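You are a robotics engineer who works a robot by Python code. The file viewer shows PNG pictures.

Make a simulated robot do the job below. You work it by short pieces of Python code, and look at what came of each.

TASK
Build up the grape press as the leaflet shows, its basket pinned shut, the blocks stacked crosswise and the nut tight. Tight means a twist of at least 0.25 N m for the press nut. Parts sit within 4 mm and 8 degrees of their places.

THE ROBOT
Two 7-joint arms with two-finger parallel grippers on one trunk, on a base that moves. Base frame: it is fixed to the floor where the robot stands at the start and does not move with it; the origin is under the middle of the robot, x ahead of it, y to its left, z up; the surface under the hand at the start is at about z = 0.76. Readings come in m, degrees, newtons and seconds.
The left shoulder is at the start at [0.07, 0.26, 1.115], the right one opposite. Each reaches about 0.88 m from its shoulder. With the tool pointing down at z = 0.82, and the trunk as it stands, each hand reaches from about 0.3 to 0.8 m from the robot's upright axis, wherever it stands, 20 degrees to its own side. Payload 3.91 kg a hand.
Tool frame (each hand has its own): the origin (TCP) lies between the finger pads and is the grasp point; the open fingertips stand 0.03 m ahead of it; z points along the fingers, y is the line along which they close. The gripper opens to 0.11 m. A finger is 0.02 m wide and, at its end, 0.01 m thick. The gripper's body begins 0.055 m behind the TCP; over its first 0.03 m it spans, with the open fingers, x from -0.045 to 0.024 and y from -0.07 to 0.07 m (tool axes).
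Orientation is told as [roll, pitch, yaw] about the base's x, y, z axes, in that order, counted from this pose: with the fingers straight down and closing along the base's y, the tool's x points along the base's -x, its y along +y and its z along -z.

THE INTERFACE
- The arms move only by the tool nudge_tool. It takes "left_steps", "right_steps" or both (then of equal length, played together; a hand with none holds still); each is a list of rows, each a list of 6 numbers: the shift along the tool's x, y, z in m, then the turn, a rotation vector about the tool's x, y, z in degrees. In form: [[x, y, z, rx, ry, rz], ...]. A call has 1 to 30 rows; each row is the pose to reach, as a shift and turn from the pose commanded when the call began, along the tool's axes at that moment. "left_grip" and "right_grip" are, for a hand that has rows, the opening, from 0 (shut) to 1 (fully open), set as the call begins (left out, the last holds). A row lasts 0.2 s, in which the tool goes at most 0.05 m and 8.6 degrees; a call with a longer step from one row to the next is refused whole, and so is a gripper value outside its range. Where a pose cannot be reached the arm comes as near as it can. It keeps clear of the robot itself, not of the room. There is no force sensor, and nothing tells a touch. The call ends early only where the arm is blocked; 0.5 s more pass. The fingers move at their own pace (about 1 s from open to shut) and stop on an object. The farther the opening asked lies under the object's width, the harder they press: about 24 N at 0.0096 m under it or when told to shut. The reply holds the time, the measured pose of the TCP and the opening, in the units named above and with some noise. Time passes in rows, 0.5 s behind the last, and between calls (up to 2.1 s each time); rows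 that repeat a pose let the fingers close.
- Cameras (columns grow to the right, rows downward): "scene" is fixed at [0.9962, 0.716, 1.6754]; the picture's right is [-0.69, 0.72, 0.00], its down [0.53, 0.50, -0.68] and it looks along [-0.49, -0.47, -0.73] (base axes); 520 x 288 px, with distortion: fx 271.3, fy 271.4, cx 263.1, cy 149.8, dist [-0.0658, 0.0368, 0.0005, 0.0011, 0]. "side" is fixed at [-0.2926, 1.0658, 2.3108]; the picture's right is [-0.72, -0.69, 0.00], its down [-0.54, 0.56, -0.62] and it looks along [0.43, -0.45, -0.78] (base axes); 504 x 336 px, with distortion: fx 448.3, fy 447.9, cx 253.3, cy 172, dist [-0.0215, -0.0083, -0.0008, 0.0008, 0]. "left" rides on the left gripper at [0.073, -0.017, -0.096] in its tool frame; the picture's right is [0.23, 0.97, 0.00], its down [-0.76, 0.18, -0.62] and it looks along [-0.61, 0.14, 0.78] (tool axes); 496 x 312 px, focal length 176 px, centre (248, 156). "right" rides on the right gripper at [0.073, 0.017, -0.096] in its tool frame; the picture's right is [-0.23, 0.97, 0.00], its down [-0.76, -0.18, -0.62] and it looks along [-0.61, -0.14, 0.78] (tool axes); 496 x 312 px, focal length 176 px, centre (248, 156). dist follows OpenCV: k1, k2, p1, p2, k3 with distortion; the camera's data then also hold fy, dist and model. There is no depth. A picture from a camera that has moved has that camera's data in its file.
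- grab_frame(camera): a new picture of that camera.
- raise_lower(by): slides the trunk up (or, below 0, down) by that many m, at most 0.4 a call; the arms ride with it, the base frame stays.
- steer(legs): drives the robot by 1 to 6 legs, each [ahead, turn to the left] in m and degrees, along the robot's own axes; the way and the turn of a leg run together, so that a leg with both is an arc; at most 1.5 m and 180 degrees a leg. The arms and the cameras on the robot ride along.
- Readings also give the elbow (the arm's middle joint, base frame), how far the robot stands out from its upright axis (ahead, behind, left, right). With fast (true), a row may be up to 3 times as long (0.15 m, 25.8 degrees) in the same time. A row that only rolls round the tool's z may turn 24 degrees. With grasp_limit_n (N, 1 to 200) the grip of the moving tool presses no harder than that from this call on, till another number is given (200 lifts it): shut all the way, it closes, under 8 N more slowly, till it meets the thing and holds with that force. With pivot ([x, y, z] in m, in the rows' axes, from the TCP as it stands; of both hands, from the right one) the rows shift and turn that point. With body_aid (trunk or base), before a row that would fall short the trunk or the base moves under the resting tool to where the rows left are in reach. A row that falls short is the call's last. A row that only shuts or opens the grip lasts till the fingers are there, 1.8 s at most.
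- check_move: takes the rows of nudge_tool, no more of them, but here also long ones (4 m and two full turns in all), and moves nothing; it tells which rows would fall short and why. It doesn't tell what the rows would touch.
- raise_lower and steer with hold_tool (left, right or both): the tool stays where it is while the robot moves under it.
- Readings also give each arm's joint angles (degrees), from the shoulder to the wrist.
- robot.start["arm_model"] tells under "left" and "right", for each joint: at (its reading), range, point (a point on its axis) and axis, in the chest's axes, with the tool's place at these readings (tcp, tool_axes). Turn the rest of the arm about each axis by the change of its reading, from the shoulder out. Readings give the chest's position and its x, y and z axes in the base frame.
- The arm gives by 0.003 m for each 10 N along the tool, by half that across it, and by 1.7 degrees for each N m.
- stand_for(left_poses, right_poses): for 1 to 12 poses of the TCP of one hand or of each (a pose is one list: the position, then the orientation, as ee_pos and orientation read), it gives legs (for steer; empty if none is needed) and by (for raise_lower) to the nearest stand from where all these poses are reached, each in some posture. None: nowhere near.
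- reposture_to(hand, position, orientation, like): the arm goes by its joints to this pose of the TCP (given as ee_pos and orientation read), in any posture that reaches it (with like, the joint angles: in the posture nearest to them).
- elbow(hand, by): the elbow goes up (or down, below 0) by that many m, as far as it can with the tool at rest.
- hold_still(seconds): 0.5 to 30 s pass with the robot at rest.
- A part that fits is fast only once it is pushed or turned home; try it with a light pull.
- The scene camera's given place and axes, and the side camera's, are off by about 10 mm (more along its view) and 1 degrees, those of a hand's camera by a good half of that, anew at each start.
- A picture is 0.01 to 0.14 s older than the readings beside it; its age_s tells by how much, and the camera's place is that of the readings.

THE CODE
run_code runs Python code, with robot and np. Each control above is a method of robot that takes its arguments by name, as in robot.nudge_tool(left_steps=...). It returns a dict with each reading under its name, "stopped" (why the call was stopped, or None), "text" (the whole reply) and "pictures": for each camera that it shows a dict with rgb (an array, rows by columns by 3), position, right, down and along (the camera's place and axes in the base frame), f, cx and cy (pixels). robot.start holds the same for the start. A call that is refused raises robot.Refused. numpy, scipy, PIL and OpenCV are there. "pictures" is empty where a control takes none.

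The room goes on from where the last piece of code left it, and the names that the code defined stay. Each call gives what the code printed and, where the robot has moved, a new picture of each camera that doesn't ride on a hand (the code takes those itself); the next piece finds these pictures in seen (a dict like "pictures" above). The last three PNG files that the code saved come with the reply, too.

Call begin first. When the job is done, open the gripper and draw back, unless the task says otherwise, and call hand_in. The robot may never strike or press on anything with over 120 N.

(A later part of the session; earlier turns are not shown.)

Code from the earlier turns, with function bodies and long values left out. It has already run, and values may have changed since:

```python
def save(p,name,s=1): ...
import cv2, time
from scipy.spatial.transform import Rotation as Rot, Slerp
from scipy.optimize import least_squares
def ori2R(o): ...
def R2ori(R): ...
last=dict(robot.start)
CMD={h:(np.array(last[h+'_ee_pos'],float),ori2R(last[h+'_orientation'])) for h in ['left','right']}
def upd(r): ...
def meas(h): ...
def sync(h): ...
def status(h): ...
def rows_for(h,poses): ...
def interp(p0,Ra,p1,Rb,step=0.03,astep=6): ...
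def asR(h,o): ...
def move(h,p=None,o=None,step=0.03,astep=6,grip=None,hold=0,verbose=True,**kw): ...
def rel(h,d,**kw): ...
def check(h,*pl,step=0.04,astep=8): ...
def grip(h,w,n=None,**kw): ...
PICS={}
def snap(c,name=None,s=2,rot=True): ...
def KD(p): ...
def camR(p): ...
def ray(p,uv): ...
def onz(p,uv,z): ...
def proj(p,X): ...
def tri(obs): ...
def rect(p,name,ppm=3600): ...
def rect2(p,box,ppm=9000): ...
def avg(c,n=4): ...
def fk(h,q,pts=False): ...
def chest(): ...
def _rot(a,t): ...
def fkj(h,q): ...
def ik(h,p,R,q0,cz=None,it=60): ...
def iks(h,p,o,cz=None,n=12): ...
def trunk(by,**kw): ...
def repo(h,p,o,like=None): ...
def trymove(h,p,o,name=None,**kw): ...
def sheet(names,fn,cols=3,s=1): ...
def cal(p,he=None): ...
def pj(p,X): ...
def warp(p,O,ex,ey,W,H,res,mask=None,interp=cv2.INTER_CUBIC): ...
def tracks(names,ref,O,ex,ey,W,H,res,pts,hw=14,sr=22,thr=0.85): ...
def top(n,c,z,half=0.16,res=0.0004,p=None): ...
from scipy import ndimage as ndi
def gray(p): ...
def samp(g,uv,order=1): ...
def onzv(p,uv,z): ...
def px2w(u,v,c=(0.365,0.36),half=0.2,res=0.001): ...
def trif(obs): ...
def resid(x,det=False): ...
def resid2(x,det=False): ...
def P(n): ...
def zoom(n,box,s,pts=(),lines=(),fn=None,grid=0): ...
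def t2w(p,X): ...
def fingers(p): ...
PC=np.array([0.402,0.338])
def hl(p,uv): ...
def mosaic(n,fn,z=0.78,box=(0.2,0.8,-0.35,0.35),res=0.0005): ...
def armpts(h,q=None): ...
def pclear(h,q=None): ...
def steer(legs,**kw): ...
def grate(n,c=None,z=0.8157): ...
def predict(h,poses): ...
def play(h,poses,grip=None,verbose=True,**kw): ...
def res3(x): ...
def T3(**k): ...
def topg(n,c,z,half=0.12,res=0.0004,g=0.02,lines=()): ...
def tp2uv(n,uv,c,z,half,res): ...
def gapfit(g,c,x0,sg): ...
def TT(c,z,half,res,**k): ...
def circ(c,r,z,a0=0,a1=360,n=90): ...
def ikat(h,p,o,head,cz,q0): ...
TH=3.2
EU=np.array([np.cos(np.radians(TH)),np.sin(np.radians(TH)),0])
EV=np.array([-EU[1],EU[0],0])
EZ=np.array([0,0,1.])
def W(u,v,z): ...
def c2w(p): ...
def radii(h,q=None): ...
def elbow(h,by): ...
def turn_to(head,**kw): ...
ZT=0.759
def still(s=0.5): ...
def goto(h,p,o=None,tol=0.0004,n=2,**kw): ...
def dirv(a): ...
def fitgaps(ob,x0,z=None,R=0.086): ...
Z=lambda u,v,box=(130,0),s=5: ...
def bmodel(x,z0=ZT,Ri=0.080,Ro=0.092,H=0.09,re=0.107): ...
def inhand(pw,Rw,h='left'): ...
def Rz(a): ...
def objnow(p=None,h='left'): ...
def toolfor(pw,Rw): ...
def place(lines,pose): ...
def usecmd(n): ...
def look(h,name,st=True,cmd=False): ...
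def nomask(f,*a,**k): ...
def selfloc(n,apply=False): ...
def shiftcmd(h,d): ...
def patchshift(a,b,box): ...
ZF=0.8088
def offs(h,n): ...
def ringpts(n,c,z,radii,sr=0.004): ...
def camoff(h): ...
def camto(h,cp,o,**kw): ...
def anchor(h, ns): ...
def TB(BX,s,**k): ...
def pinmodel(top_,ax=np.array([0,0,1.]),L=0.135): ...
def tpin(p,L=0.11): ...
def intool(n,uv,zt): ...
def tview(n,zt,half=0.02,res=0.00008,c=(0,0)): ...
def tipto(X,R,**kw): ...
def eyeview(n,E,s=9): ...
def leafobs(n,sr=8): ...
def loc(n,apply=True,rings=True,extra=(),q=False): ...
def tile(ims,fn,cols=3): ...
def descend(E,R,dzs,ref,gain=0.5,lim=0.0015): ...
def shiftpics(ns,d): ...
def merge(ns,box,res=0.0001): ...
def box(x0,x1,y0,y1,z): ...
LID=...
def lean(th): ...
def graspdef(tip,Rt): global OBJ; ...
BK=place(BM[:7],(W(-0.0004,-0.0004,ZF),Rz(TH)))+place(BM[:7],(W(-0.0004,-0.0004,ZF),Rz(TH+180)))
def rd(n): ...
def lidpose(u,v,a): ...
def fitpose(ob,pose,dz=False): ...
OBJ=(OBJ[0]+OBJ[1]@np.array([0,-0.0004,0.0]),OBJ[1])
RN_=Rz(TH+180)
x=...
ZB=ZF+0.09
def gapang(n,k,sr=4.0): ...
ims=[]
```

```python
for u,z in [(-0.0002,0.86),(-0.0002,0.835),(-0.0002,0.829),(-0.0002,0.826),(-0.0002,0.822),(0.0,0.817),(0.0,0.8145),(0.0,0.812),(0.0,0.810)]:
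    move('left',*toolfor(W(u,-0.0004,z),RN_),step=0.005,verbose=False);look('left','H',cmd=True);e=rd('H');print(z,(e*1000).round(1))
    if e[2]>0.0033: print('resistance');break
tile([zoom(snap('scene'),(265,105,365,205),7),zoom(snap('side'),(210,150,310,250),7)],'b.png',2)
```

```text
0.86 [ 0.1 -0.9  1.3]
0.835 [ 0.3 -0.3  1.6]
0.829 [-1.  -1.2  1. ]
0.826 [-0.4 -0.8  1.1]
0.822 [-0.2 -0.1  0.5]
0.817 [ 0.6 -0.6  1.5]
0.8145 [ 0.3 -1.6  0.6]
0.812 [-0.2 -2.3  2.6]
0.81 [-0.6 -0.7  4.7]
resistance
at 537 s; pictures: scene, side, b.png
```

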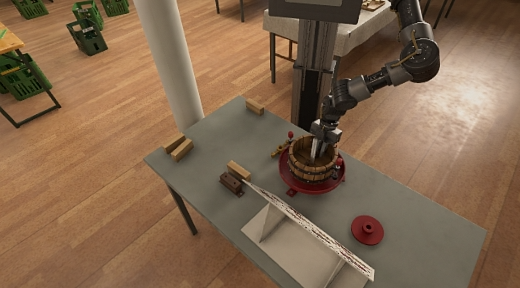

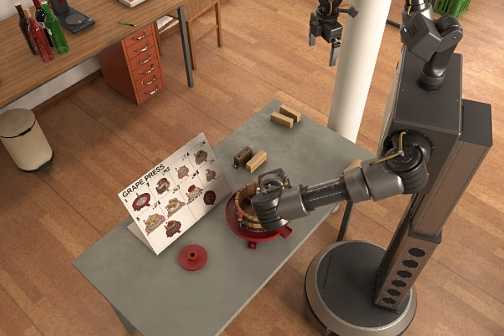

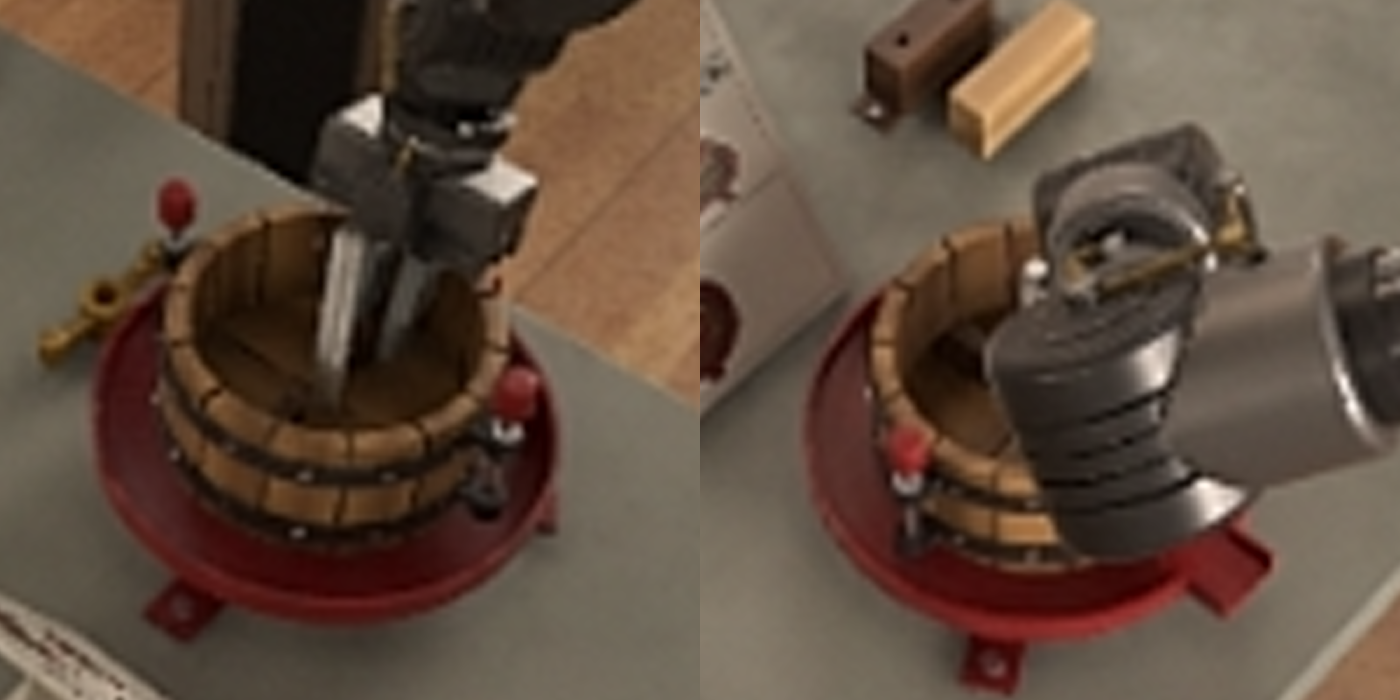

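```python
move('left',*toolfor(W(0.0,-0.0004,0.8138),RN_),step=0.005,verbose=False)
grip('left',0.024)
rel('left',[0,0,0.05],step=0.012);rel('left',[-0.005,0,0.12],step=0.025)
move('left',[0.42,0.345,1.03],[0,0,-90],grip=0.1/0.11);look('left','K2',cmd=True);x=loc('K2',rings=False)
print([(k,round((g[0]-(TH-90+k*180/7))*np.pi/180*86,1)) for k in range(14) for g in [gapang('K2',k)] if g])
im=topg('K2',PC,0.8307,0.1,0.0002,g=0.01,lines=place(LID[:1],lidpose(0,0,0))+place(LID[:1],lidpose(0,0,180)))
im2=topg('K2',PC,0.8597,0.1,0.00025,g=0.01,lines=place(LID[1:],lidpose(0,0,0))+place(LID[1:],lidpose(0,0,180)))
gam=lambda im,g=0.6:(255*(im/255.)**g).astype(np.uint8)
tile([gam(top('K2',PC,0.8307,0.1,0.00025)),gam(im2)],'a.png')
```

```text
left t 537.8 pos [0.3488 0.3312 0.8705] ori [ -0.1 -14.2   3.2] w 0.0247 q [65.9, 21.8, -114.0, 93.6, -45.9, -33.9, 130.0] err mm [-0.1 -3.   1.6] stop None
left t 539.2 pos [0.3464 0.3326 0.9208] ori [  0.  -14.2   3.1] w 0.0247 q [71.2, 23.2, -112.2, 101.7, -53.7, -33.7, 137.9] err mm [-2.5 -1.6  1.9] stop None
left t 540.7 pos [0.3432 0.332  1.0398] ori [  0.  -14.2   3.1] w 0.0247 q [85.4, 24.3, -108.9, 117.8, -67.6, -26.4, 156.3] err mm [-0.7 -2.2  0.9] stop None
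left t 544.5 pos [0.4197 0.3443 1.0306] ori [  0.    0.1 -90.2] w 0.0998 q [91.5, 11.3, -117.9, 88.5, -62.5, 2.1, 50.1] err mm [-0.3 -0.7  0.6] stop None
K2 true-assumed mm [-1.04 -1.84  0.76] deg [ 0.09 -0.05 -0.09] n 18 0 res 0.11
[(0, np.float64(-0.0)), (1, np.float64(-0.9)), (2, np.float64(-1.2)), (3, np.float64(-0.8)), (4, np.float64(-0.3)), (5, np.float64(0.5)), (6, np.float64(1.5)), (9, np.float64(2.7)), (10, np.float64(2.6)), (11, np.float64(2.2)), (13, np.float64(0.5))]
at 545 s; pictures: scene, side, a.png
```

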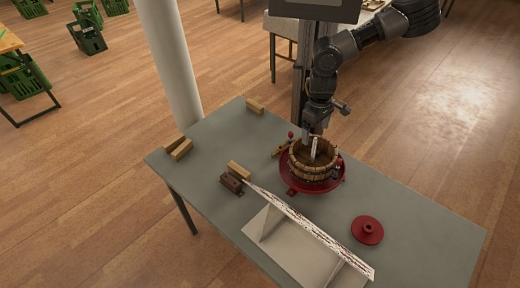

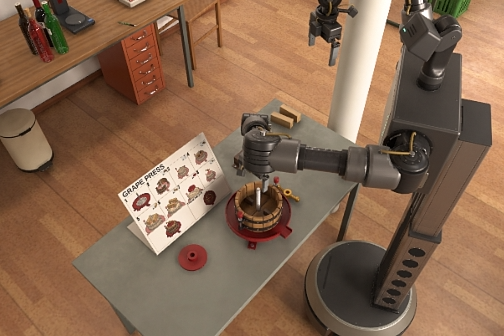

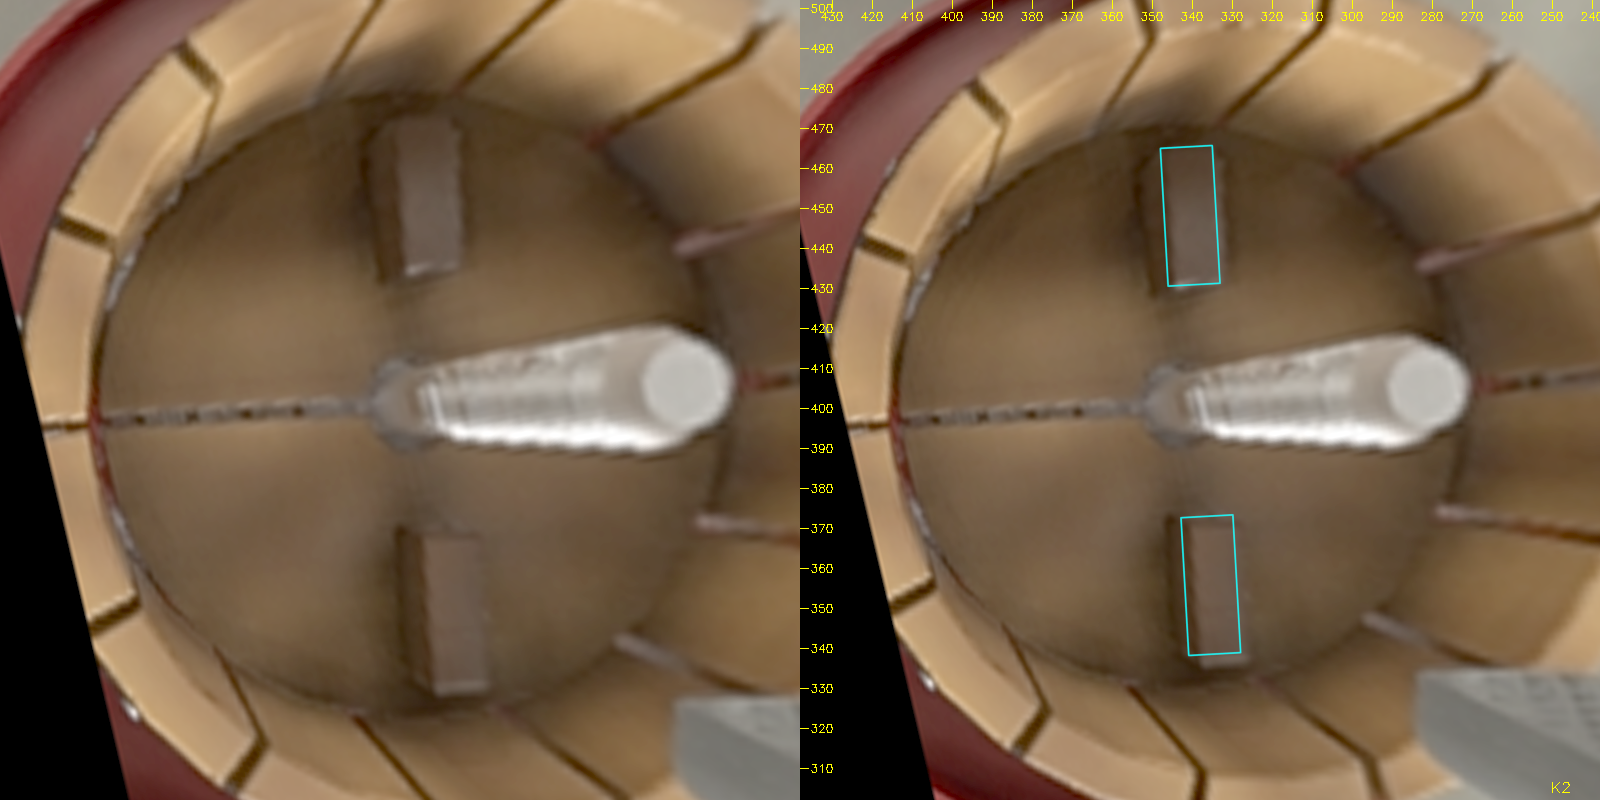

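```python
def fview(n,y0,y1,res=0.0001):
    m,R=PICS[n]['tool'];W_=int((y1-y0)/res);H=int(0.1/res)
    im=gam(warp(P(n),m+R@np.array([0.01,y0,0.04]),R[:,1],-R[:,2],W_,H,res)[0],0.7)
    w=PICS[n]['w']/2
    for z in np.arange(0.03,-0.06,-0.01):
        v=int((0.04-z)/res);cv2.line(im,(0,v),(10,v),(255,255,0));cv2.putText(im,'%d'%round(z*1000),(12,v+4),0,0.4,(255,255,0))
    for t in [0,0.01,0.015,0.02]:
        u=int((-w-t-y0)/res)
        for v in range(0,H,20): cv2.line(im,(u,v),(u,v+4),(0,255,255))
    return im
tile([fview('G4',-0.04,0.0),fview('K2',-0.08,-0.04),fview('G5',-0.04,0.0)],'a.png')
```

```text
at 545 s; pictures: a.png
```

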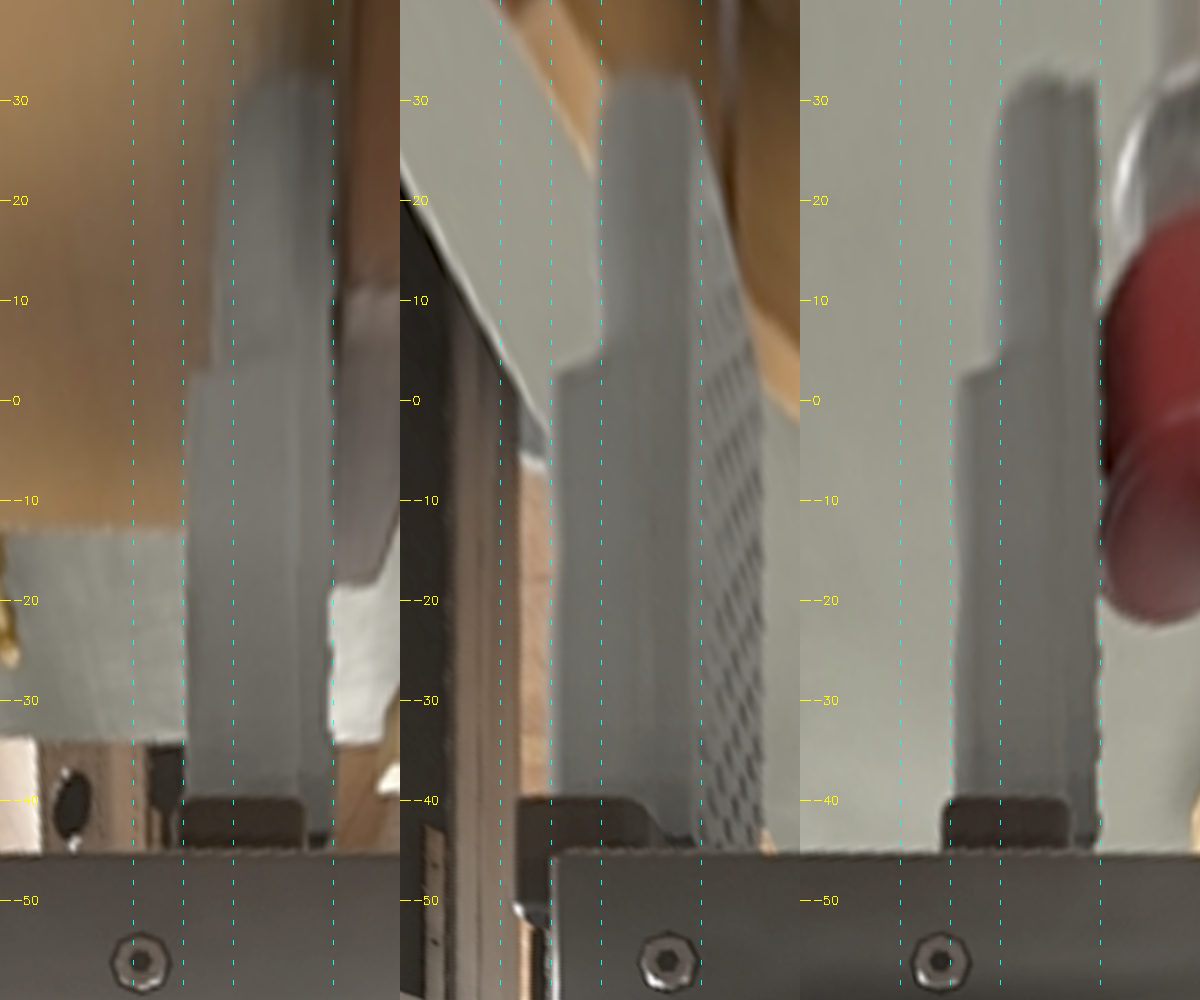

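```python
def boxpts(x0,x1,y0,y1,z0,z1,d=0.003):
    ax=[np.linspace(a,b,max(2,int(np.ceil((b-a)/d))+1)) for a,b in[(x0,x1),(y0,y1),(z0,z1)]]
    G=np.stack(np.meshgrid(*ax,indexing='ij'),-1);m=np.zeros(G.shape[:3],bool);m[[0,-1]]=m[:,[0,-1]]=m[:,:,[0,-1]]=True;return G[m]
def toolpts(w):
    h=w/2;F=[]
    for s in(1,-1):
        for t,z0,z1 in[(0.010,0.003,0.031),(0.015,-0.055,0.003)]:
            F.append(boxpts(-0.01,0.01,h,h+t,z0,z1,0.002)*[1,s,1])
    return {'fing':np.concatenate(F),'body':np.r_[boxpts(-0.045,0.024,-0.07,0.07,-0.085,-0.055),boxpts(-0.045,0.035,-0.07,0.07,-0.13,-0.085)],'cam':np.r_[boxpts(0.055,0.095,-0.042,0.0,-0.125,-0.078),boxpts(0.024,0.06,-0.03,0.012,-0.135,-0.095)]}
def clear(p,R,w):
    out={}
    for k,X in toolpts(w).items():
        X=(p+X@R.T-np.r_[PC,0])@np.c_[EU,EV,EZ];r=np.hypot(X[:,0],X[:,1]);rb=np.hypot(X[:,0],X[:,1]+0.0012)
        cyl=lambda r,R_,zt: np.hypot(np.maximum(r-R_,0),np.maximum(X[:,2]-zt,0))+np.minimum(np.maximum(r-R_,X[:,2]-zt),0)
        out[k+'-sp']=cyl(r,0.008,0.97).min();out[k+'-wall']=cyl(np.abs(rb-0.087),0.0075,ZB).min()
        out[k+'-pin']=cyl(np.hypot(X[:,0],np.abs(X[:,1])-0.107),0.0105,0.928).min()
        out[k+'-hnd']=cyl(np.maximum(np.abs(X[:,1]+0.001)-0.007,np.abs(np.abs(X[:,0])-0.0465)-0.019),0,0.86).min()
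    return {k:round(v*1000,1) for k,v in out.items() if v<0.012}
BH=0.042
def blockpose(u,v,z,a): return (W(u,v,z),Rz(TH+a))
# block frame: x along its length = direction of the tool's +x (camera side); lean<0 tips the wrist toward -x
for a,th in [(-0.008,-20),(-0.010,-18),(-0.012,-16),(-0.006,-24),(-0.010,-22),(-0.003,-28),(-0.008,-26),(0.015,30),(0.02,28)]:
    graspdef([a,0,BH-0.016],lean(th))
    print(a,th,'L+',clear(*toolfor(*blockpose(0,0.0383,0.8307,0)),0.034),'L-',clear(*toolfor(*blockpose(0,-0.0383,0.8307,180)),0.034))
```

```text
-0.008 -20 L+ {'fing-sp': np.float64(2.1), 'fing-wall': np.float64(0.6), 'fing-hnd': np.float64(7.2), 'body-sp': np.float64(6.6)} L- {'fing-sp': np.float64(2.1), 'fing-wall': np.float64(2.5), 'fing-hnd': np.float64(7.2), 'body-sp': np.float64(6.6)}
-0.01 -18 L+ {'fing-sp': np.float64(2.8), 'fing-wall': np.float64(0.3), 'fing-hnd': np.float64(5.7), 'body-sp': np.float64(5.5)} L- {'fing-sp': np.float64(2.8), 'fing-wall': np.float64(2.5), 'fing-hnd': np.float64(5.6), 'body-sp': np.float64(5.5)}
-0.012 -16 L+ {'fing-sp': np.float64(3.5), 'fing-wall': np.float64(0.3), 'fing-hnd': np.float64(5.3), 'body-sp': np.float64(4.4)} L- {'fing-sp': np.float64(3.5), 'fing-wall': np.float64(2.3), 'fing-hnd': np.float64(4.0), 'body-sp': np.float64(4.4)}
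-0.006 -24 L+ {'fing-sp': np.float64(2.1), 'fing-wall': np.float64(-0.1), 'fing-hnd': np.float64(8.3), 'body-sp': np.float64(10.7)} L- {'fing-sp': np.float64(2.1), 'fing-wall': np.float64(1.7), 'fing-hnd': np.float64(8.3), 'body-sp': np.float64(10.7)}
-0.01 -22 L+ {'fing-sp': np.float64(3.3), 'fing-wall': np.float64(-1.0), 'fing-hnd': np.float64(5.5), 'body-sp': np.float64(11.6)} L- {'fing-sp': np.float64(3.3), 'fing-wall': np.float64(0.8), 'fing-hnd': np.float64(5.0), 'body-sp': np.float64(11.6)}
-0.003 -28 L+ {'fing-sp': np.float64(1.3), 'fing-wall': np.float64(-0.4), 'fing-hnd': np.float64(10.1), 'body-wall': np.float64(11.8)} L- {'fing-sp': np.float64(1.3), 'fing-wall': np.float64(1.3), 'fing-hnd': np.float64(10.1), 'body-wall': np.float64(11.8)}
-0.008 -26 L+ {'fing-sp': np.float64(3.3), 'fing-wall': np.float64(-1.7), 'fing-hnd': np.float64(6.1)} L- {'fing-sp': np.float64(3.3), 'fing-wall': np.float64(-0.0), 'fing-hnd': np.float64(6.1)}
0.015 30 L+ {'fing-sp': np.float64(4.7), 'fing-wall': np.float64(-6.2), 'fing-hnd': np.float64(5.3), 'body-sp': np.float64(10.6)} L- {'fing-sp': np.float64(4.7), 'fing-wall': np.float64(-4.7), 'fing-hnd': np.float64(3.3), 'body-sp': np.float64(10.6)}
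0.02 28 L+ {'fing-sp': np.float64(7.6), 'fing-wall': np.float64(-7.2), 'fing-hnd': np.float64(5.3)} L- {'fing-sp': np.float64(7.6), 'fing-wall': np.float64(-5.8), 'fing-hnd': np.float64(3.3)}
at 545 s; pictures: none, as the robot has not moved
```

```python
GREF={0:0.3,1:-0.6,2:-0.7,3:-0.4,4:-0.1,5:0.4,6:1.0,7:1.1,8:1.4,9:1.8,10:1.8,11:1.9,12:1.2,13:0.6}
def loc2(n,apply=True,extra=(),q=False,leaf=True,skip=(),sp=0.003):
    p=P(n);L=(leafobs(n) if leaf else []);L=(L if len(L)>=8 else [])+list(extra)
    G=[(k,g[1]) for k in range(14) if k not in skip for g in [gapang(n,k)] if g];m=PICS[n]['tool'][0]
    def cam(x):
        Rr=Rot.from_rotvec(x[3:]).as_matrix();c=dict(p);c['position']=m+Rr@(p['position']-m)+x[:3];c['right'],c['down'],c['along']=(Rr@camR(p)).T;return c
    def r(x):
        c=cam(x);a=np.ravel([pj(c,X)[0]-uv for X,uv in L]);b=[]
        for k,uv in G:
            X=onzv(c,uv[None],ZB)[0,:2]-PC;an=np.radians(TH-90+k*180/7);b.append((X@[-np.sin(an),np.cos(an)]*1000-GREF[k])*1.0)
        return np.r_[a,b,x[:2]/0.003*0.2,x[2]/sp*0.2,x[3:]/0.003*0.2]
    f=least_squares(r,np.zeros(6),loss='cauchy',f_scale=0.3,x_scale=0.001);x=f.x
    if not q: print(n,'true-assumed mm',(x[:3]*1000).round(2),'deg',np.degrees(x[3:]).round(2),'n',len(L),'gaps',[k for k,_ in G],f.fun[2*len(L):-6].round(1))
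    if apply:
        Q=PICS[n];Rr=Rot.from_rotvec(x[3:]).as_matrix();Q['position']=m+Rr@(Q['position']-m)+x[:3];Q['right'],Q['down'],Q['along']=(Rr@camR(Q)).T;Q['tool']=(m+x[:3],Rr@Q['tool'][1])
    return x
usecmd('K2');loc2('K2')
BLK=[box(-0.055,0.055,-0.015,0.015,BH)]
BLK3=BLK+[box(-0.055,0.055,-0.015,0.015,0)]
graspdef([-0.009,0,BH-0.0135],lean(-18))
b1=(np.array([0.6122,0.1312,ZT]),Rz(93.8));t=toolfor(*b1);print(t[0],R2ori(t[1]))
move('left',[0.40,0.36,1.13],[0,0,-60],grip=0.044/0.11)
turn_to(-15);trunk(-0.08)
move('left',t[0]+[0,0,0.14],t[1]);look('left','G0');move('left',t[0]+[0,0,0.035],t[1],step=0.025);look('left','G1');anchor('left',['G0','G1'])
zoom('G1',(130,0,380,210),5,lines=place(BLK,b1),fn='a.png');
```

```text
K2 true-assumed mm [-0.3  -1.34  0.67] deg [ 0.05  0.06 -0.2 ] n 18 gaps [0, 1, 2, 3, 4, 5, 6, 9, 10, 11, 13] [ 0.   0.  -0.   0.  -0.   0.   0.   0.1  0.1 -0.1 -0.1]
[0.6134 0.113  0.816 ] [ -0.   18.  -86.2]
left t 546.6 pos [0.3996 0.3572 1.1304] ori [  0.5  -0.1 -59.9] w 0.0441 q [102.2, 17.2, -113.0, 100.4, -68.8, 7.7, 85.4] err mm [-0.4 -2.8  0.4] stop None
base [-0.0023, 0.0031, -14.4] [0.0005, 0.0012, 1.4096] None
pillar 0.18 0.335
chest [0.0003, -0.0009, 1.3311] None
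left t 552.4 pos [0.6137 0.1133 0.9559] ori [  0.   18.  -86.1] w 0.0441 q [93.4, 13.7, -127.0, 75.0, -73.5, 9.1, 79.0] err mm [ 0.3  0.3 -0.1] stop None
left t 554.5 pos [0.6119 0.1125 0.8512] ori [  0.   18.  -86.1] w 0.0441 q [80.8, 9.0, -130.1, 59.5, -66.6, 6.7, 73.6] err mm [-1.5 -0.5  0.2] stop None
anchor [-0.28  0.6  -0.49] [-0.03  0.01  0.1 ] sd [0.73 0.73 0.4 ]
at 555 s; pictures: scene, side, a.png
```

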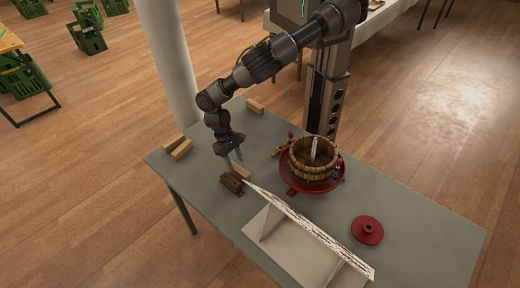

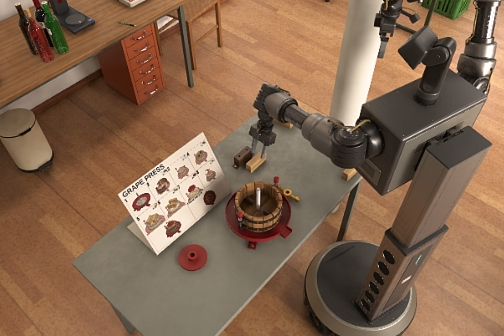

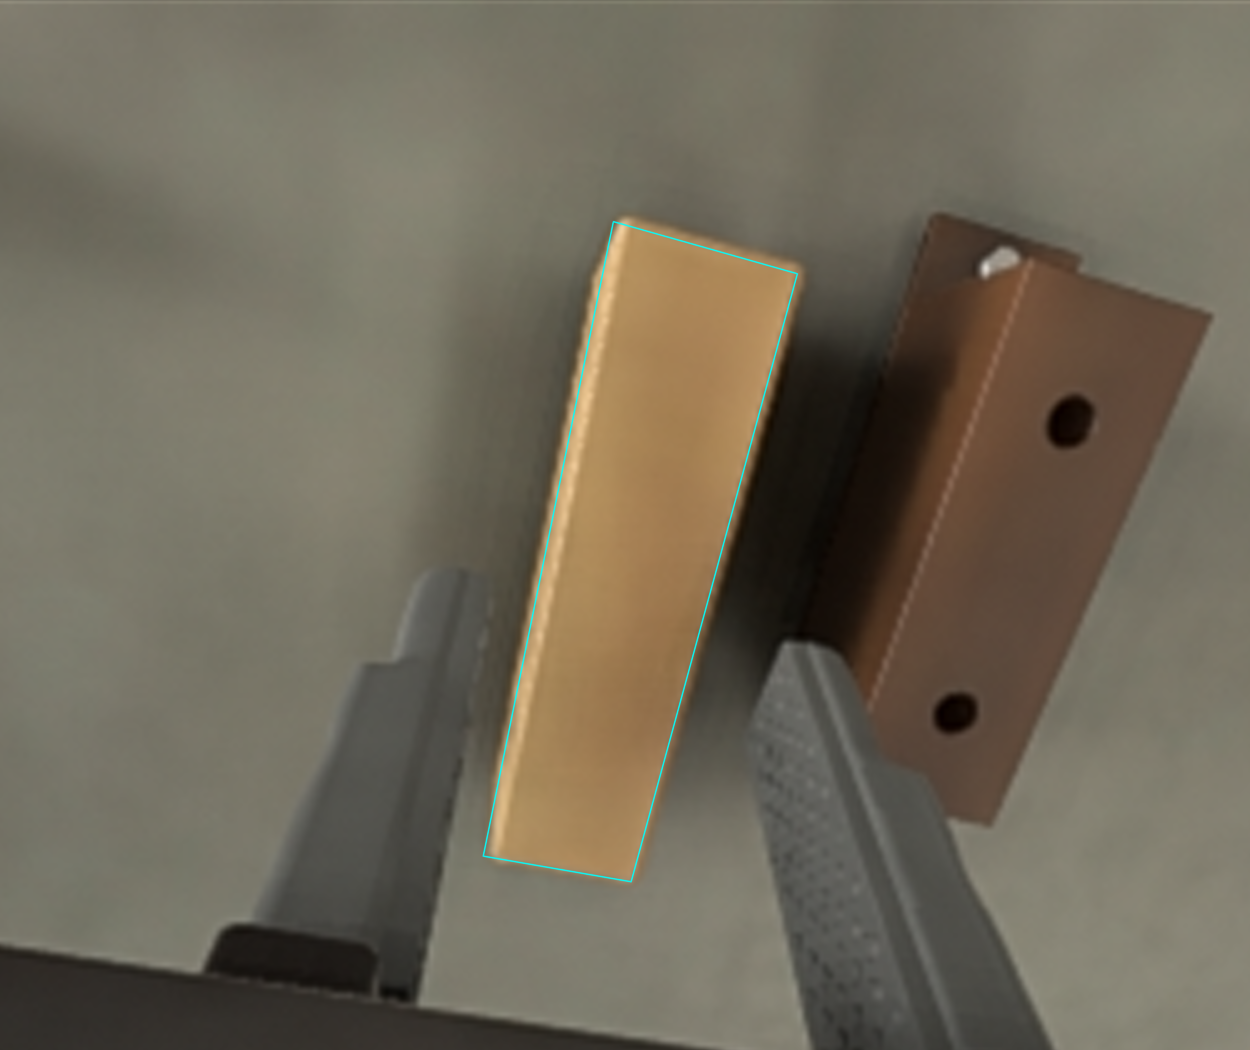

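```python
CN=[[0.055,0.015,BH],[0.055,-0.015,BH],[-0.055,-0.015,BH],[-0.055,0.015,BH]]
b1=fitpose([('G1',c,Z(*uv)) for c,uv in zip(CN,[(619,215),(805,266),(637,884),(488,859)])],b1,dz=True)
t=toolfor(*b1)
move('left',*t,step=0.01,hold=1)
grip('left',0.036);grip('left',0.0,n=35)
look('left','G2',cmd=True)
rel('left',[0,0,0.02],step=0.007);rel('left',[-0.005,0,0.10],step=0.02)
look('left','G3',cmd=True)
tile([zoom(n,(200,40,320,205),6,lines=place(BLK,objnow(PICS[n]))) for n in ['G2','G3']],'a.png',2)
```

```text
dpose [0.7093 0.6986 0.2388 2.1048] res [-0.1 -0.1  0.1  0.2  0.1 -0.  -0.  -0.1]
left t 556.1 pos [0.6159 0.1134 0.8188] ori [ -0.1  18.  -86.1] w 0.0441 q [75.4, 6.9, -128.9, 50.3, -65.8, 6.1, 68.8] err mm [ 1.7 -0.3  0.7] stop None
left t 556.9 pos [0.6152 0.1139 0.8181] ori [ -0.1  18.  -86.1] w 0.0358 q [75.5, 6.9, -128.9, 50.3, -65.8, 6.1, 68.7] err mm [ 1.   0.2 -0. ] stop None
left t 557.9 pos [0.6153 0.1138 0.8179] ori [ -0.1  18.  -86.1] w 0.0292 q [75.4, 6.9, -129.0, 50.2, -65.8, 6.2, 68.7] err mm [ 1.1  0.1 -0.2] stop None
left t 559.4 pos [0.6147 0.1145 0.8371] ori [  0.   18.  -86.2] w 0.0292 q [77.9, 8.7, -127.3, 55.0, -67.7, 4.9, 70.3] err mm [ 0.5  0.8 -1. ] stop None
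left t 561.1 pos [0.61   0.1147 0.9389] ori [ -0.1  18.  -86.1] w 0.0292 q [90.1, 14.0, -124.6, 73.1, -74.4, 6.2, 77.9] err mm [0.8 1.  0.8] stop None
at 562 s; pictures: scene, side, a.png
```

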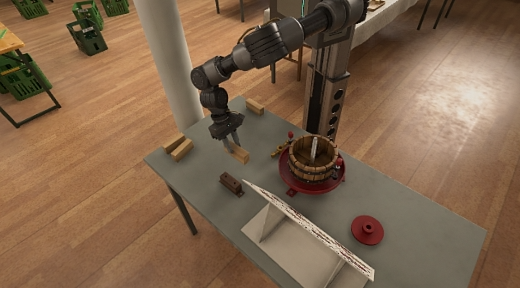

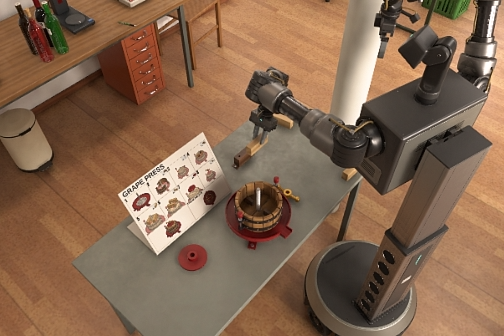

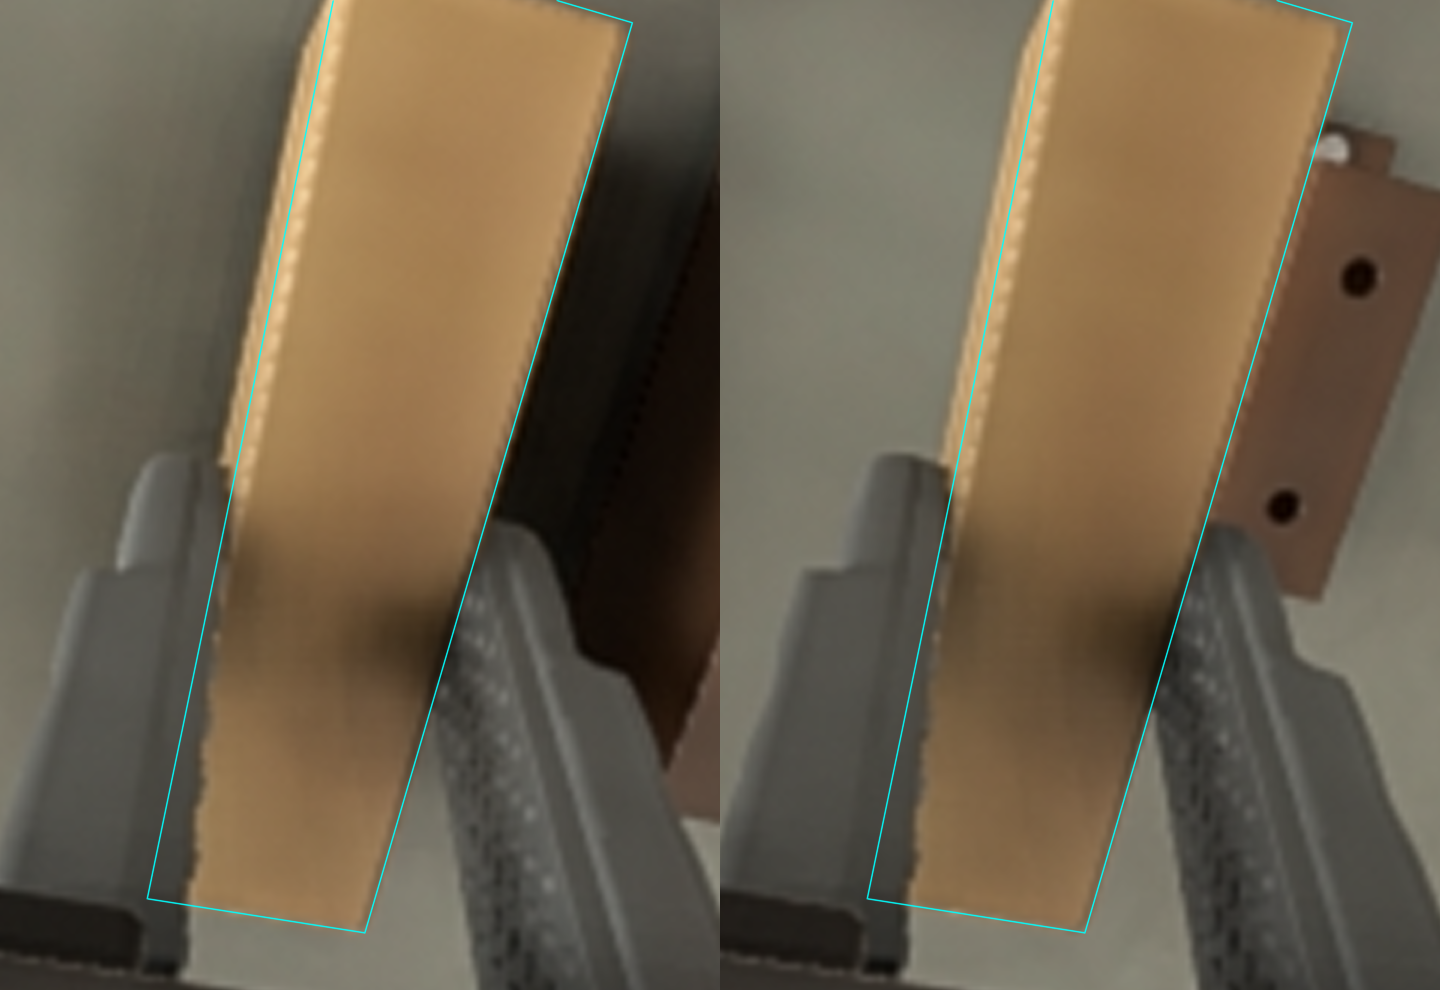

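```python
import inspect
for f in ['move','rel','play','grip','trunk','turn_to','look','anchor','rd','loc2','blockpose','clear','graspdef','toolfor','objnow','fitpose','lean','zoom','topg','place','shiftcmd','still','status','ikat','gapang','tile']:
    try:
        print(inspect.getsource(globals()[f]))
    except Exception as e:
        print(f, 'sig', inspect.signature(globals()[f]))
print(CMD); print(OBJ)
status()
```

```text
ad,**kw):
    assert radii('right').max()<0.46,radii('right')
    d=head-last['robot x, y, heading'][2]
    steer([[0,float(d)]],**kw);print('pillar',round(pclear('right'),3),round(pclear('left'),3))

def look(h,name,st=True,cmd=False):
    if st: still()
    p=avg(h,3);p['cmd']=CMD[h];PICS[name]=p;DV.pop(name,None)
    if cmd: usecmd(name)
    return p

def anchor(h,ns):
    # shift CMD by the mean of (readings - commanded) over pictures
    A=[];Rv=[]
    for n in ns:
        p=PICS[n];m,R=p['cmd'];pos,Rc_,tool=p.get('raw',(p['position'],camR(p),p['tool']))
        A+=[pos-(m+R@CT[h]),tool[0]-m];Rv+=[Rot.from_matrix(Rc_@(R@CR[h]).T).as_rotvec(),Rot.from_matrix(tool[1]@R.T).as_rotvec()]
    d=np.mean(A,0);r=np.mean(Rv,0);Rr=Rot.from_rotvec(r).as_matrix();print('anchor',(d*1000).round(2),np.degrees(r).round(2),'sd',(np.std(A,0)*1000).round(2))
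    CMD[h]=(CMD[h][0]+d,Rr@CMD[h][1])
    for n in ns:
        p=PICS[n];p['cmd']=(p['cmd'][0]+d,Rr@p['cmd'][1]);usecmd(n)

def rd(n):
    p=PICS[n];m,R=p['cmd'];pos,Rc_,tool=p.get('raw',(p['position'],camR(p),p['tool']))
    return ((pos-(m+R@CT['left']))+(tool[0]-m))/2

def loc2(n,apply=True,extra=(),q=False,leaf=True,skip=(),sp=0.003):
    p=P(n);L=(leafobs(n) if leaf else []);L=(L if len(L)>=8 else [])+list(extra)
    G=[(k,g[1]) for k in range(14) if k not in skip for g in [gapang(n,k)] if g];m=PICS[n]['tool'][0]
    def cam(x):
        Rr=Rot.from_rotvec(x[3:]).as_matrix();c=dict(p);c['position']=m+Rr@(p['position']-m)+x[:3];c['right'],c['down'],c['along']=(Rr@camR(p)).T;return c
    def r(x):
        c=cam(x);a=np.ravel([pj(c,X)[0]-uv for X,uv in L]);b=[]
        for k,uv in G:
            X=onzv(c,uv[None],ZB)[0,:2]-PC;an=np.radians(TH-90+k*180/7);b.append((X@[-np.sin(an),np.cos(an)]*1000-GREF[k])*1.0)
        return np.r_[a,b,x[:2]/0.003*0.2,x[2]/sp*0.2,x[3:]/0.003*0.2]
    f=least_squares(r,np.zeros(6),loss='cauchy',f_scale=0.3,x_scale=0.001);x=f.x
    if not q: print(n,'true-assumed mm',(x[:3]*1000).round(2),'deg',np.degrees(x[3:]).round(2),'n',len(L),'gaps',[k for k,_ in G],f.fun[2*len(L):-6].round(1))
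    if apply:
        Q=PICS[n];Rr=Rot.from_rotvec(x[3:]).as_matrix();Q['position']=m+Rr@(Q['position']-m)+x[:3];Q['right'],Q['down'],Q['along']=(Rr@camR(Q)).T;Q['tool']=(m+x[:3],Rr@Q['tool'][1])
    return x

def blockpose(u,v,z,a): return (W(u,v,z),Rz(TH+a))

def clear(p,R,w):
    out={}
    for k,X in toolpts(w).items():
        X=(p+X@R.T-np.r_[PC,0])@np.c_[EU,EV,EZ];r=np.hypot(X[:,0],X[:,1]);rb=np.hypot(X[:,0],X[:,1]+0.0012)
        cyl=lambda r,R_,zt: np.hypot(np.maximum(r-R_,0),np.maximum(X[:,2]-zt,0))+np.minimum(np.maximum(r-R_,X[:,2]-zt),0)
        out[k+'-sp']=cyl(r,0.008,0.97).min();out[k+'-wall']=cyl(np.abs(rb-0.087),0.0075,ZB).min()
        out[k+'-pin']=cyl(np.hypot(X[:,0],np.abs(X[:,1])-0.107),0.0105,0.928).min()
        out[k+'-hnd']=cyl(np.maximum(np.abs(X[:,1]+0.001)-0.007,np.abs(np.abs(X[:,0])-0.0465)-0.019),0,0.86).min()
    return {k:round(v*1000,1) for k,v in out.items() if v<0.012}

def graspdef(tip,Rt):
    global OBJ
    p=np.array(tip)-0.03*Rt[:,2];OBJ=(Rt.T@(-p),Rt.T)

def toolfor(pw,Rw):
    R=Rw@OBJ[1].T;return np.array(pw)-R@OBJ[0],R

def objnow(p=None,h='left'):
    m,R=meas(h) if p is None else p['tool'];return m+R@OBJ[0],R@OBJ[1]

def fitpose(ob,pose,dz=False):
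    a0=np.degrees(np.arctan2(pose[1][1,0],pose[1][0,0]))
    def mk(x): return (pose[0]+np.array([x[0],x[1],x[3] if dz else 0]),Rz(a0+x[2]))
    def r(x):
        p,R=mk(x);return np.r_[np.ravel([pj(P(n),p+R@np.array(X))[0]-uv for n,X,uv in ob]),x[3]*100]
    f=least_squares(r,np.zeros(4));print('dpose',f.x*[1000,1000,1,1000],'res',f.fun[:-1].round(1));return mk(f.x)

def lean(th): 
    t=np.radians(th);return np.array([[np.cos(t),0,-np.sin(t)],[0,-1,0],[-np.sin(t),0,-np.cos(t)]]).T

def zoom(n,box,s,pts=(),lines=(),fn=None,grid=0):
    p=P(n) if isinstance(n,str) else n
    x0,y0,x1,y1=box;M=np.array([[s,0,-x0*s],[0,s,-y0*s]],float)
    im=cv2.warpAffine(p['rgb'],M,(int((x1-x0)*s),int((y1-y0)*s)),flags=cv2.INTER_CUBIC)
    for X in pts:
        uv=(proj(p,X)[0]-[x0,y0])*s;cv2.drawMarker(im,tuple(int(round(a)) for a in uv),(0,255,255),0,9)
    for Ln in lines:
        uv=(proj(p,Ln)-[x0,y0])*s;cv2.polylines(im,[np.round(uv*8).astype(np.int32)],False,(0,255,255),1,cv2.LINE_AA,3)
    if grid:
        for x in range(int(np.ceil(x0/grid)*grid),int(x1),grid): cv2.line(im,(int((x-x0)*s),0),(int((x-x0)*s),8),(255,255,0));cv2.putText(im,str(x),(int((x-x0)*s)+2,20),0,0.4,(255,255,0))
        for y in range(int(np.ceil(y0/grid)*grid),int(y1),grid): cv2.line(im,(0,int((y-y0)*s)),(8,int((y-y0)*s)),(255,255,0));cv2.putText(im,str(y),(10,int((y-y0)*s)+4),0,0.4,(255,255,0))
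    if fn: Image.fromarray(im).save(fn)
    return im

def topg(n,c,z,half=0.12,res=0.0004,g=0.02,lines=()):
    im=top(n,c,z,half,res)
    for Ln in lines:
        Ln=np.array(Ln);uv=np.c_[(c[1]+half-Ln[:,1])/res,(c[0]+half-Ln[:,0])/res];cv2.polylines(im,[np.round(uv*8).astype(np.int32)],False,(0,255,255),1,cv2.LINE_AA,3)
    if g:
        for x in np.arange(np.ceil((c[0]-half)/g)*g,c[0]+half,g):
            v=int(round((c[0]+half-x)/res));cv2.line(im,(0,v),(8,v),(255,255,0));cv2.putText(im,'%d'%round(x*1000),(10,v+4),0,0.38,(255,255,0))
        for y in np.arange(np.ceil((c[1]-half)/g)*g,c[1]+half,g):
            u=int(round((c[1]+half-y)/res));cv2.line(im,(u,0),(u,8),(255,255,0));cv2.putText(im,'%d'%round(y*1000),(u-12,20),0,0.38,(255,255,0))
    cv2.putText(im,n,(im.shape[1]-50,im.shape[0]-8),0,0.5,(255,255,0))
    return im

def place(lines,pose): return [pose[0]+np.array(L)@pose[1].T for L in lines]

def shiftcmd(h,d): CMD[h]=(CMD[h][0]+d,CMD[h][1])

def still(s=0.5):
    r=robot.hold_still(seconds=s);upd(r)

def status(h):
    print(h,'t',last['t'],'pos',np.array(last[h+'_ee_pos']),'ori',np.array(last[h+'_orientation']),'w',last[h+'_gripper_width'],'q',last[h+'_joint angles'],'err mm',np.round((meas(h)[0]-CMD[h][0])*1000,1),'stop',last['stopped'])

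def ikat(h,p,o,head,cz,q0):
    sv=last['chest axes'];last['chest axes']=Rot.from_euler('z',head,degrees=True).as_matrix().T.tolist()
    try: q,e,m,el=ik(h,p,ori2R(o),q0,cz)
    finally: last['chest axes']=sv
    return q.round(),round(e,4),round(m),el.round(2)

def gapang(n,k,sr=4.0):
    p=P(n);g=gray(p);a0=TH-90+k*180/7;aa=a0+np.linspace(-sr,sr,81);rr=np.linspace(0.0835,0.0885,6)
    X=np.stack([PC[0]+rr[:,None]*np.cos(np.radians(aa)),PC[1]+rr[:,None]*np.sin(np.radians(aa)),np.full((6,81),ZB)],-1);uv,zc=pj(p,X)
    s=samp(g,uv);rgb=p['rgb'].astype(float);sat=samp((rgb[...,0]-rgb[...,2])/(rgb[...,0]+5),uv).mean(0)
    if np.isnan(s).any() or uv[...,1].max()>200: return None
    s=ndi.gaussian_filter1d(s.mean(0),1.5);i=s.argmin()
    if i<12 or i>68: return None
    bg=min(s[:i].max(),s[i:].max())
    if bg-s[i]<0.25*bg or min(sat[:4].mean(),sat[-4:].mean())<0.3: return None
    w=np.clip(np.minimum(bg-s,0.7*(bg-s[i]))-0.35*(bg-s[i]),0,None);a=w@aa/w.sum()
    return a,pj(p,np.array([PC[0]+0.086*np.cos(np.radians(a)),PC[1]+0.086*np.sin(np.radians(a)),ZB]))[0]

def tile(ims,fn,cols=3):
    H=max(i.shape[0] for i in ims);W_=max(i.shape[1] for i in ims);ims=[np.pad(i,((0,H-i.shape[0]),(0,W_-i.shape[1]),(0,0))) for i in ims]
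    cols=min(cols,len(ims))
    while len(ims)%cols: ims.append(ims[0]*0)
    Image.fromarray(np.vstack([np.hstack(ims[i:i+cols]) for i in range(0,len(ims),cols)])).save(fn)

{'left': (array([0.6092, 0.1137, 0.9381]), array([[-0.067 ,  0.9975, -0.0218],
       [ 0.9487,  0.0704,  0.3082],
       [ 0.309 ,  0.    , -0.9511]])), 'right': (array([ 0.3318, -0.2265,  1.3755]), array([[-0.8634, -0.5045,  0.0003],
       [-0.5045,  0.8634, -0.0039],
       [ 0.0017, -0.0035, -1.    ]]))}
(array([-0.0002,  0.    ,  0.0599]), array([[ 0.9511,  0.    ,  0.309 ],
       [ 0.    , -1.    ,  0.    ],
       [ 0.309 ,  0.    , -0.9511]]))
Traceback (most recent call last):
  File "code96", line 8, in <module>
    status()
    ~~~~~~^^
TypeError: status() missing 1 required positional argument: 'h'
at 562 s; pictures: none, as the robot has not moved
```

```python
status('left');print(last['robot x, y, heading'], [k for k in last])
```

```text
left t 561.6 pos [0.6103 0.1146 0.9388] ori [ -0.2  18.  -86.1] w 0.0292 q [90.1, 13.9, -124.6, 72.9, -74.4, 6.2, 77.8] err mm [1.1 0.9 0.7] stop None
[-0.0023, 0.0031, -14.4] ['stopped', 'text', 't', 'left_ee_pos', 'left_orientation', 'left_gripper_width', 'left_joint angles', 'left_elbow', 'right_ee_pos', 'right_orientation', 'right_gripper_width', 'right_joint angles', 'right_elbow', 'trunk travel left (down, up)', 'robot x, y, heading', 'stands out', 'chest position', 'chest axes', 'pictures', 'arm_model', 'left hand out of reach, approached as far as the arm can', "left joints allow a turn about the tool's z of", "right joints allow a turn about the tool's z of", 'stopped in row 4 (right hand)']
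at 562 s; pictures: none, as the robot has not moved
```

```python
move('left',[0.60,0.114,1.04]);move('left',[0.45,0.12,1.07])
trunk(0.07)
turn_to(14)
status('left')
print(objnow())
tp=toolfor(*blockpose(0,0.0372,0.8307,0));print(tp[0],R2ori(tp[1]))
for hd in (14,22,28):
    print(hd,ikat('left',tp[0],R2ori(tp[1]),hd,1.40,last['left_joint angles']),ikat('left',tp[0]+[0,0,0.17],R2ori(tp[1]),hd,1.40,last['left_joint angles']))
tp=toolfor(*blockpose(0,-0.0388,0.8307,180));print(tp[0],R2ori(tp[1]))
for hd in (14,22,28):
    print(hd,ikat('left',tp[0],R2ori(tp[1]),hd,1.40,last['left_joint angles']),ikat('left',tp[0]+[0,0,0.17],R2ori(tp[1]),hd,1.40,last['left_joint angles']))
```

```text
left t 563.5 pos [0.5994 0.1116 1.0424] ori [ -0.1  17.9 -86.2] w 0.0292 q [104.4, 15.3, -127.6, 86.0, -75.8, 15.0, 84.1] err mm [-0.6 -2.4  2.4] stop None
left t 565.4 pos [0.4505 0.119  1.0705] ori [ -0.1  17.9 -86.1] w 0.0292 q [113.0, 16.7, -125.6, 124.8, -70.4, 12.0, 118.3] err mm [ 0.5 -1.   0.5] stop None
chest [0.0012, -0.0, 1.3963] None
base [0.0012, -0.0024, 13.4] [0.0003, 0.0002, 1.3977] None
pillar 0.181 0.593
left t 569.2 pos [0.3401 0.3173 1.1395] ori [ -0.2  18.2 -57.4] w 0.0292 q [113.7, 16.7, -125.7, 124.9, -70.1, 12.7, 118.7] err mm [0. 0. 0.] stop None
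(array([0.33  , 0.3327, 1.0825]), array([[-0.5397, -0.8419,  0.0047],
       [ 0.8419, -0.5397, -0.0012],
       [ 0.0035,  0.0033,  1.    ]]))
[0.3817 0.3741 0.8877] [   0.    18.  -176.8]
14 (array([ 48.,  45., -83., 103., -52., -43., -62.]), np.float64(0.0), 32, array([0.16, 0.56, 1.21])) (array([  88.,   46., -108.,  125.,  -67.,  -29.,  -25.]), np.float64(0.0), 17, array([0.22, 0.58, 1.38]))
22 (array([ 53.,  35., -86.,  95., -54., -41., -66.]), np.float64(0.0), 30, array([0.14, 0.54, 1.2 ])) (array([  88.,   35., -107.,  118.,  -65.,  -25.,  -30.]), np.float64(0.0), 19, array([0.2 , 0.57, 1.38]))
28 (array([ 55.,  28., -87.,  89., -55., -39., -69.]), np.float64(0.0), 29, array([0.12, 0.53, 1.2 ])) (array([  88.,   28., -107.,  112.,  -64.,  -23.,  -35.]), np.float64(0.0), 20, array([0.18, 0.56, 1.38]))
[0.4224 0.3003 0.8877] [-0.  18.   3.2]
14 (array([  70.,   13., -109.,   62.,  -74.,    5.,  131.]), np.float64(0.0), 10, array([0.33, 0.41, 1.26])) (array([  94.,   18., -117.,   90.,  -74.,   19.,  149.]), np.float64(0.0), 10, array([0.34, 0.45, 1.41]))
22 (array([  69.,   -2., -112.,   44.,  -76.,    9.,  120.]), np.float64(0.0), 8, array([0.31, 0.36, 1.26])) (array([  94.,    6., -119.,   79.,  -74.,   24.,  142.]), np.float64(0.0), 10, array([0.32, 0.42, 1.41]))
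28 (array([  70.,  -16., -132.,   29.,  -71.,   28.,  117.]), np.float64(0.0), 7, array([0.29, 0.3 , 1.26])) (array([  94.,   -4., -121.,   68.,  -75.,   28.,  136.]), np.float64(0.0), 9, array([0.3 , 0.39, 1.41]))
at 569 s; pictures: scene, side
```

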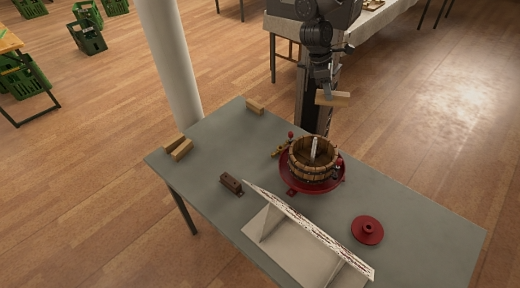

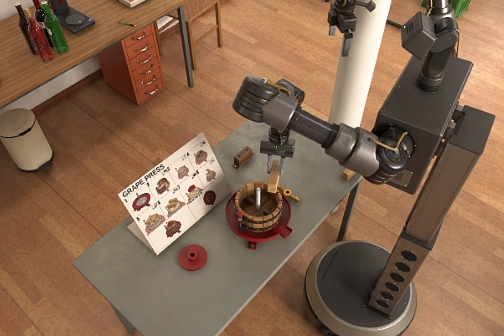

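```python
for v,a in [(0.0372,0),(0.0372,180),(-0.0388,180),(-0.0388,0)]:
    tp=toolfor(*blockpose(0,v,0.8307,a));print(v,a,R2ori(tp[1]).round(),clear(*tp,0.034))
tp=toolfor(*blockpose(0,-0.0388,0.8307,180))
move('left',tp[0]+[0,0,0.19],tp[1])
look('left','H0');
look('left','H0b');anchor('left',['H0','H0b'])
sheet(['H0'],'a.png',1,2)
```

```text
0.0372 0 [   0.   18. -177.] {'fing-sp': np.float64(1.4), 'fing-wall': np.float64(2.0), 'fing-hnd': np.float64(7.4), 'body-sp': np.float64(4.4)}
0.0372 180 [-0. 18.  3.] {'fing-sp': np.float64(1.4), 'fing-wall': np.float64(2.0), 'fing-hnd': np.float64(7.4), 'body-sp': np.float64(4.4), 'cam-sp': np.float64(9.1)}
-0.0388 180 [-0. 18.  3.] {'fing-sp': np.float64(2.4), 'fing-wall': np.float64(2.7), 'fing-hnd': np.float64(7.4), 'body-sp': np.float64(4.5)}
-0.0388 0 [   0.   18. -177.] {'fing-sp': np.float64(2.4), 'fing-wall': np.float64(2.7), 'fing-hnd': np.float64(7.4), 'body-sp': np.float64(4.5), 'cam-sp': np.float64(9.1)}
left t 571.8 pos [0.422  0.2993 1.0779] ori [-0.1 17.9  3.1] w 0.0292 q [100.3, 17.7, -122.5, 94.0, -68.3, 23.8, 152.7] err mm [-0.4 -1.   0.2] stop None
anchor [-0.27 -0.35  0.41] [-0.   -0.08 -0.22] sd [0.43 1.08 0.12]
at 573 s; pictures: scene, side, a.png
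```

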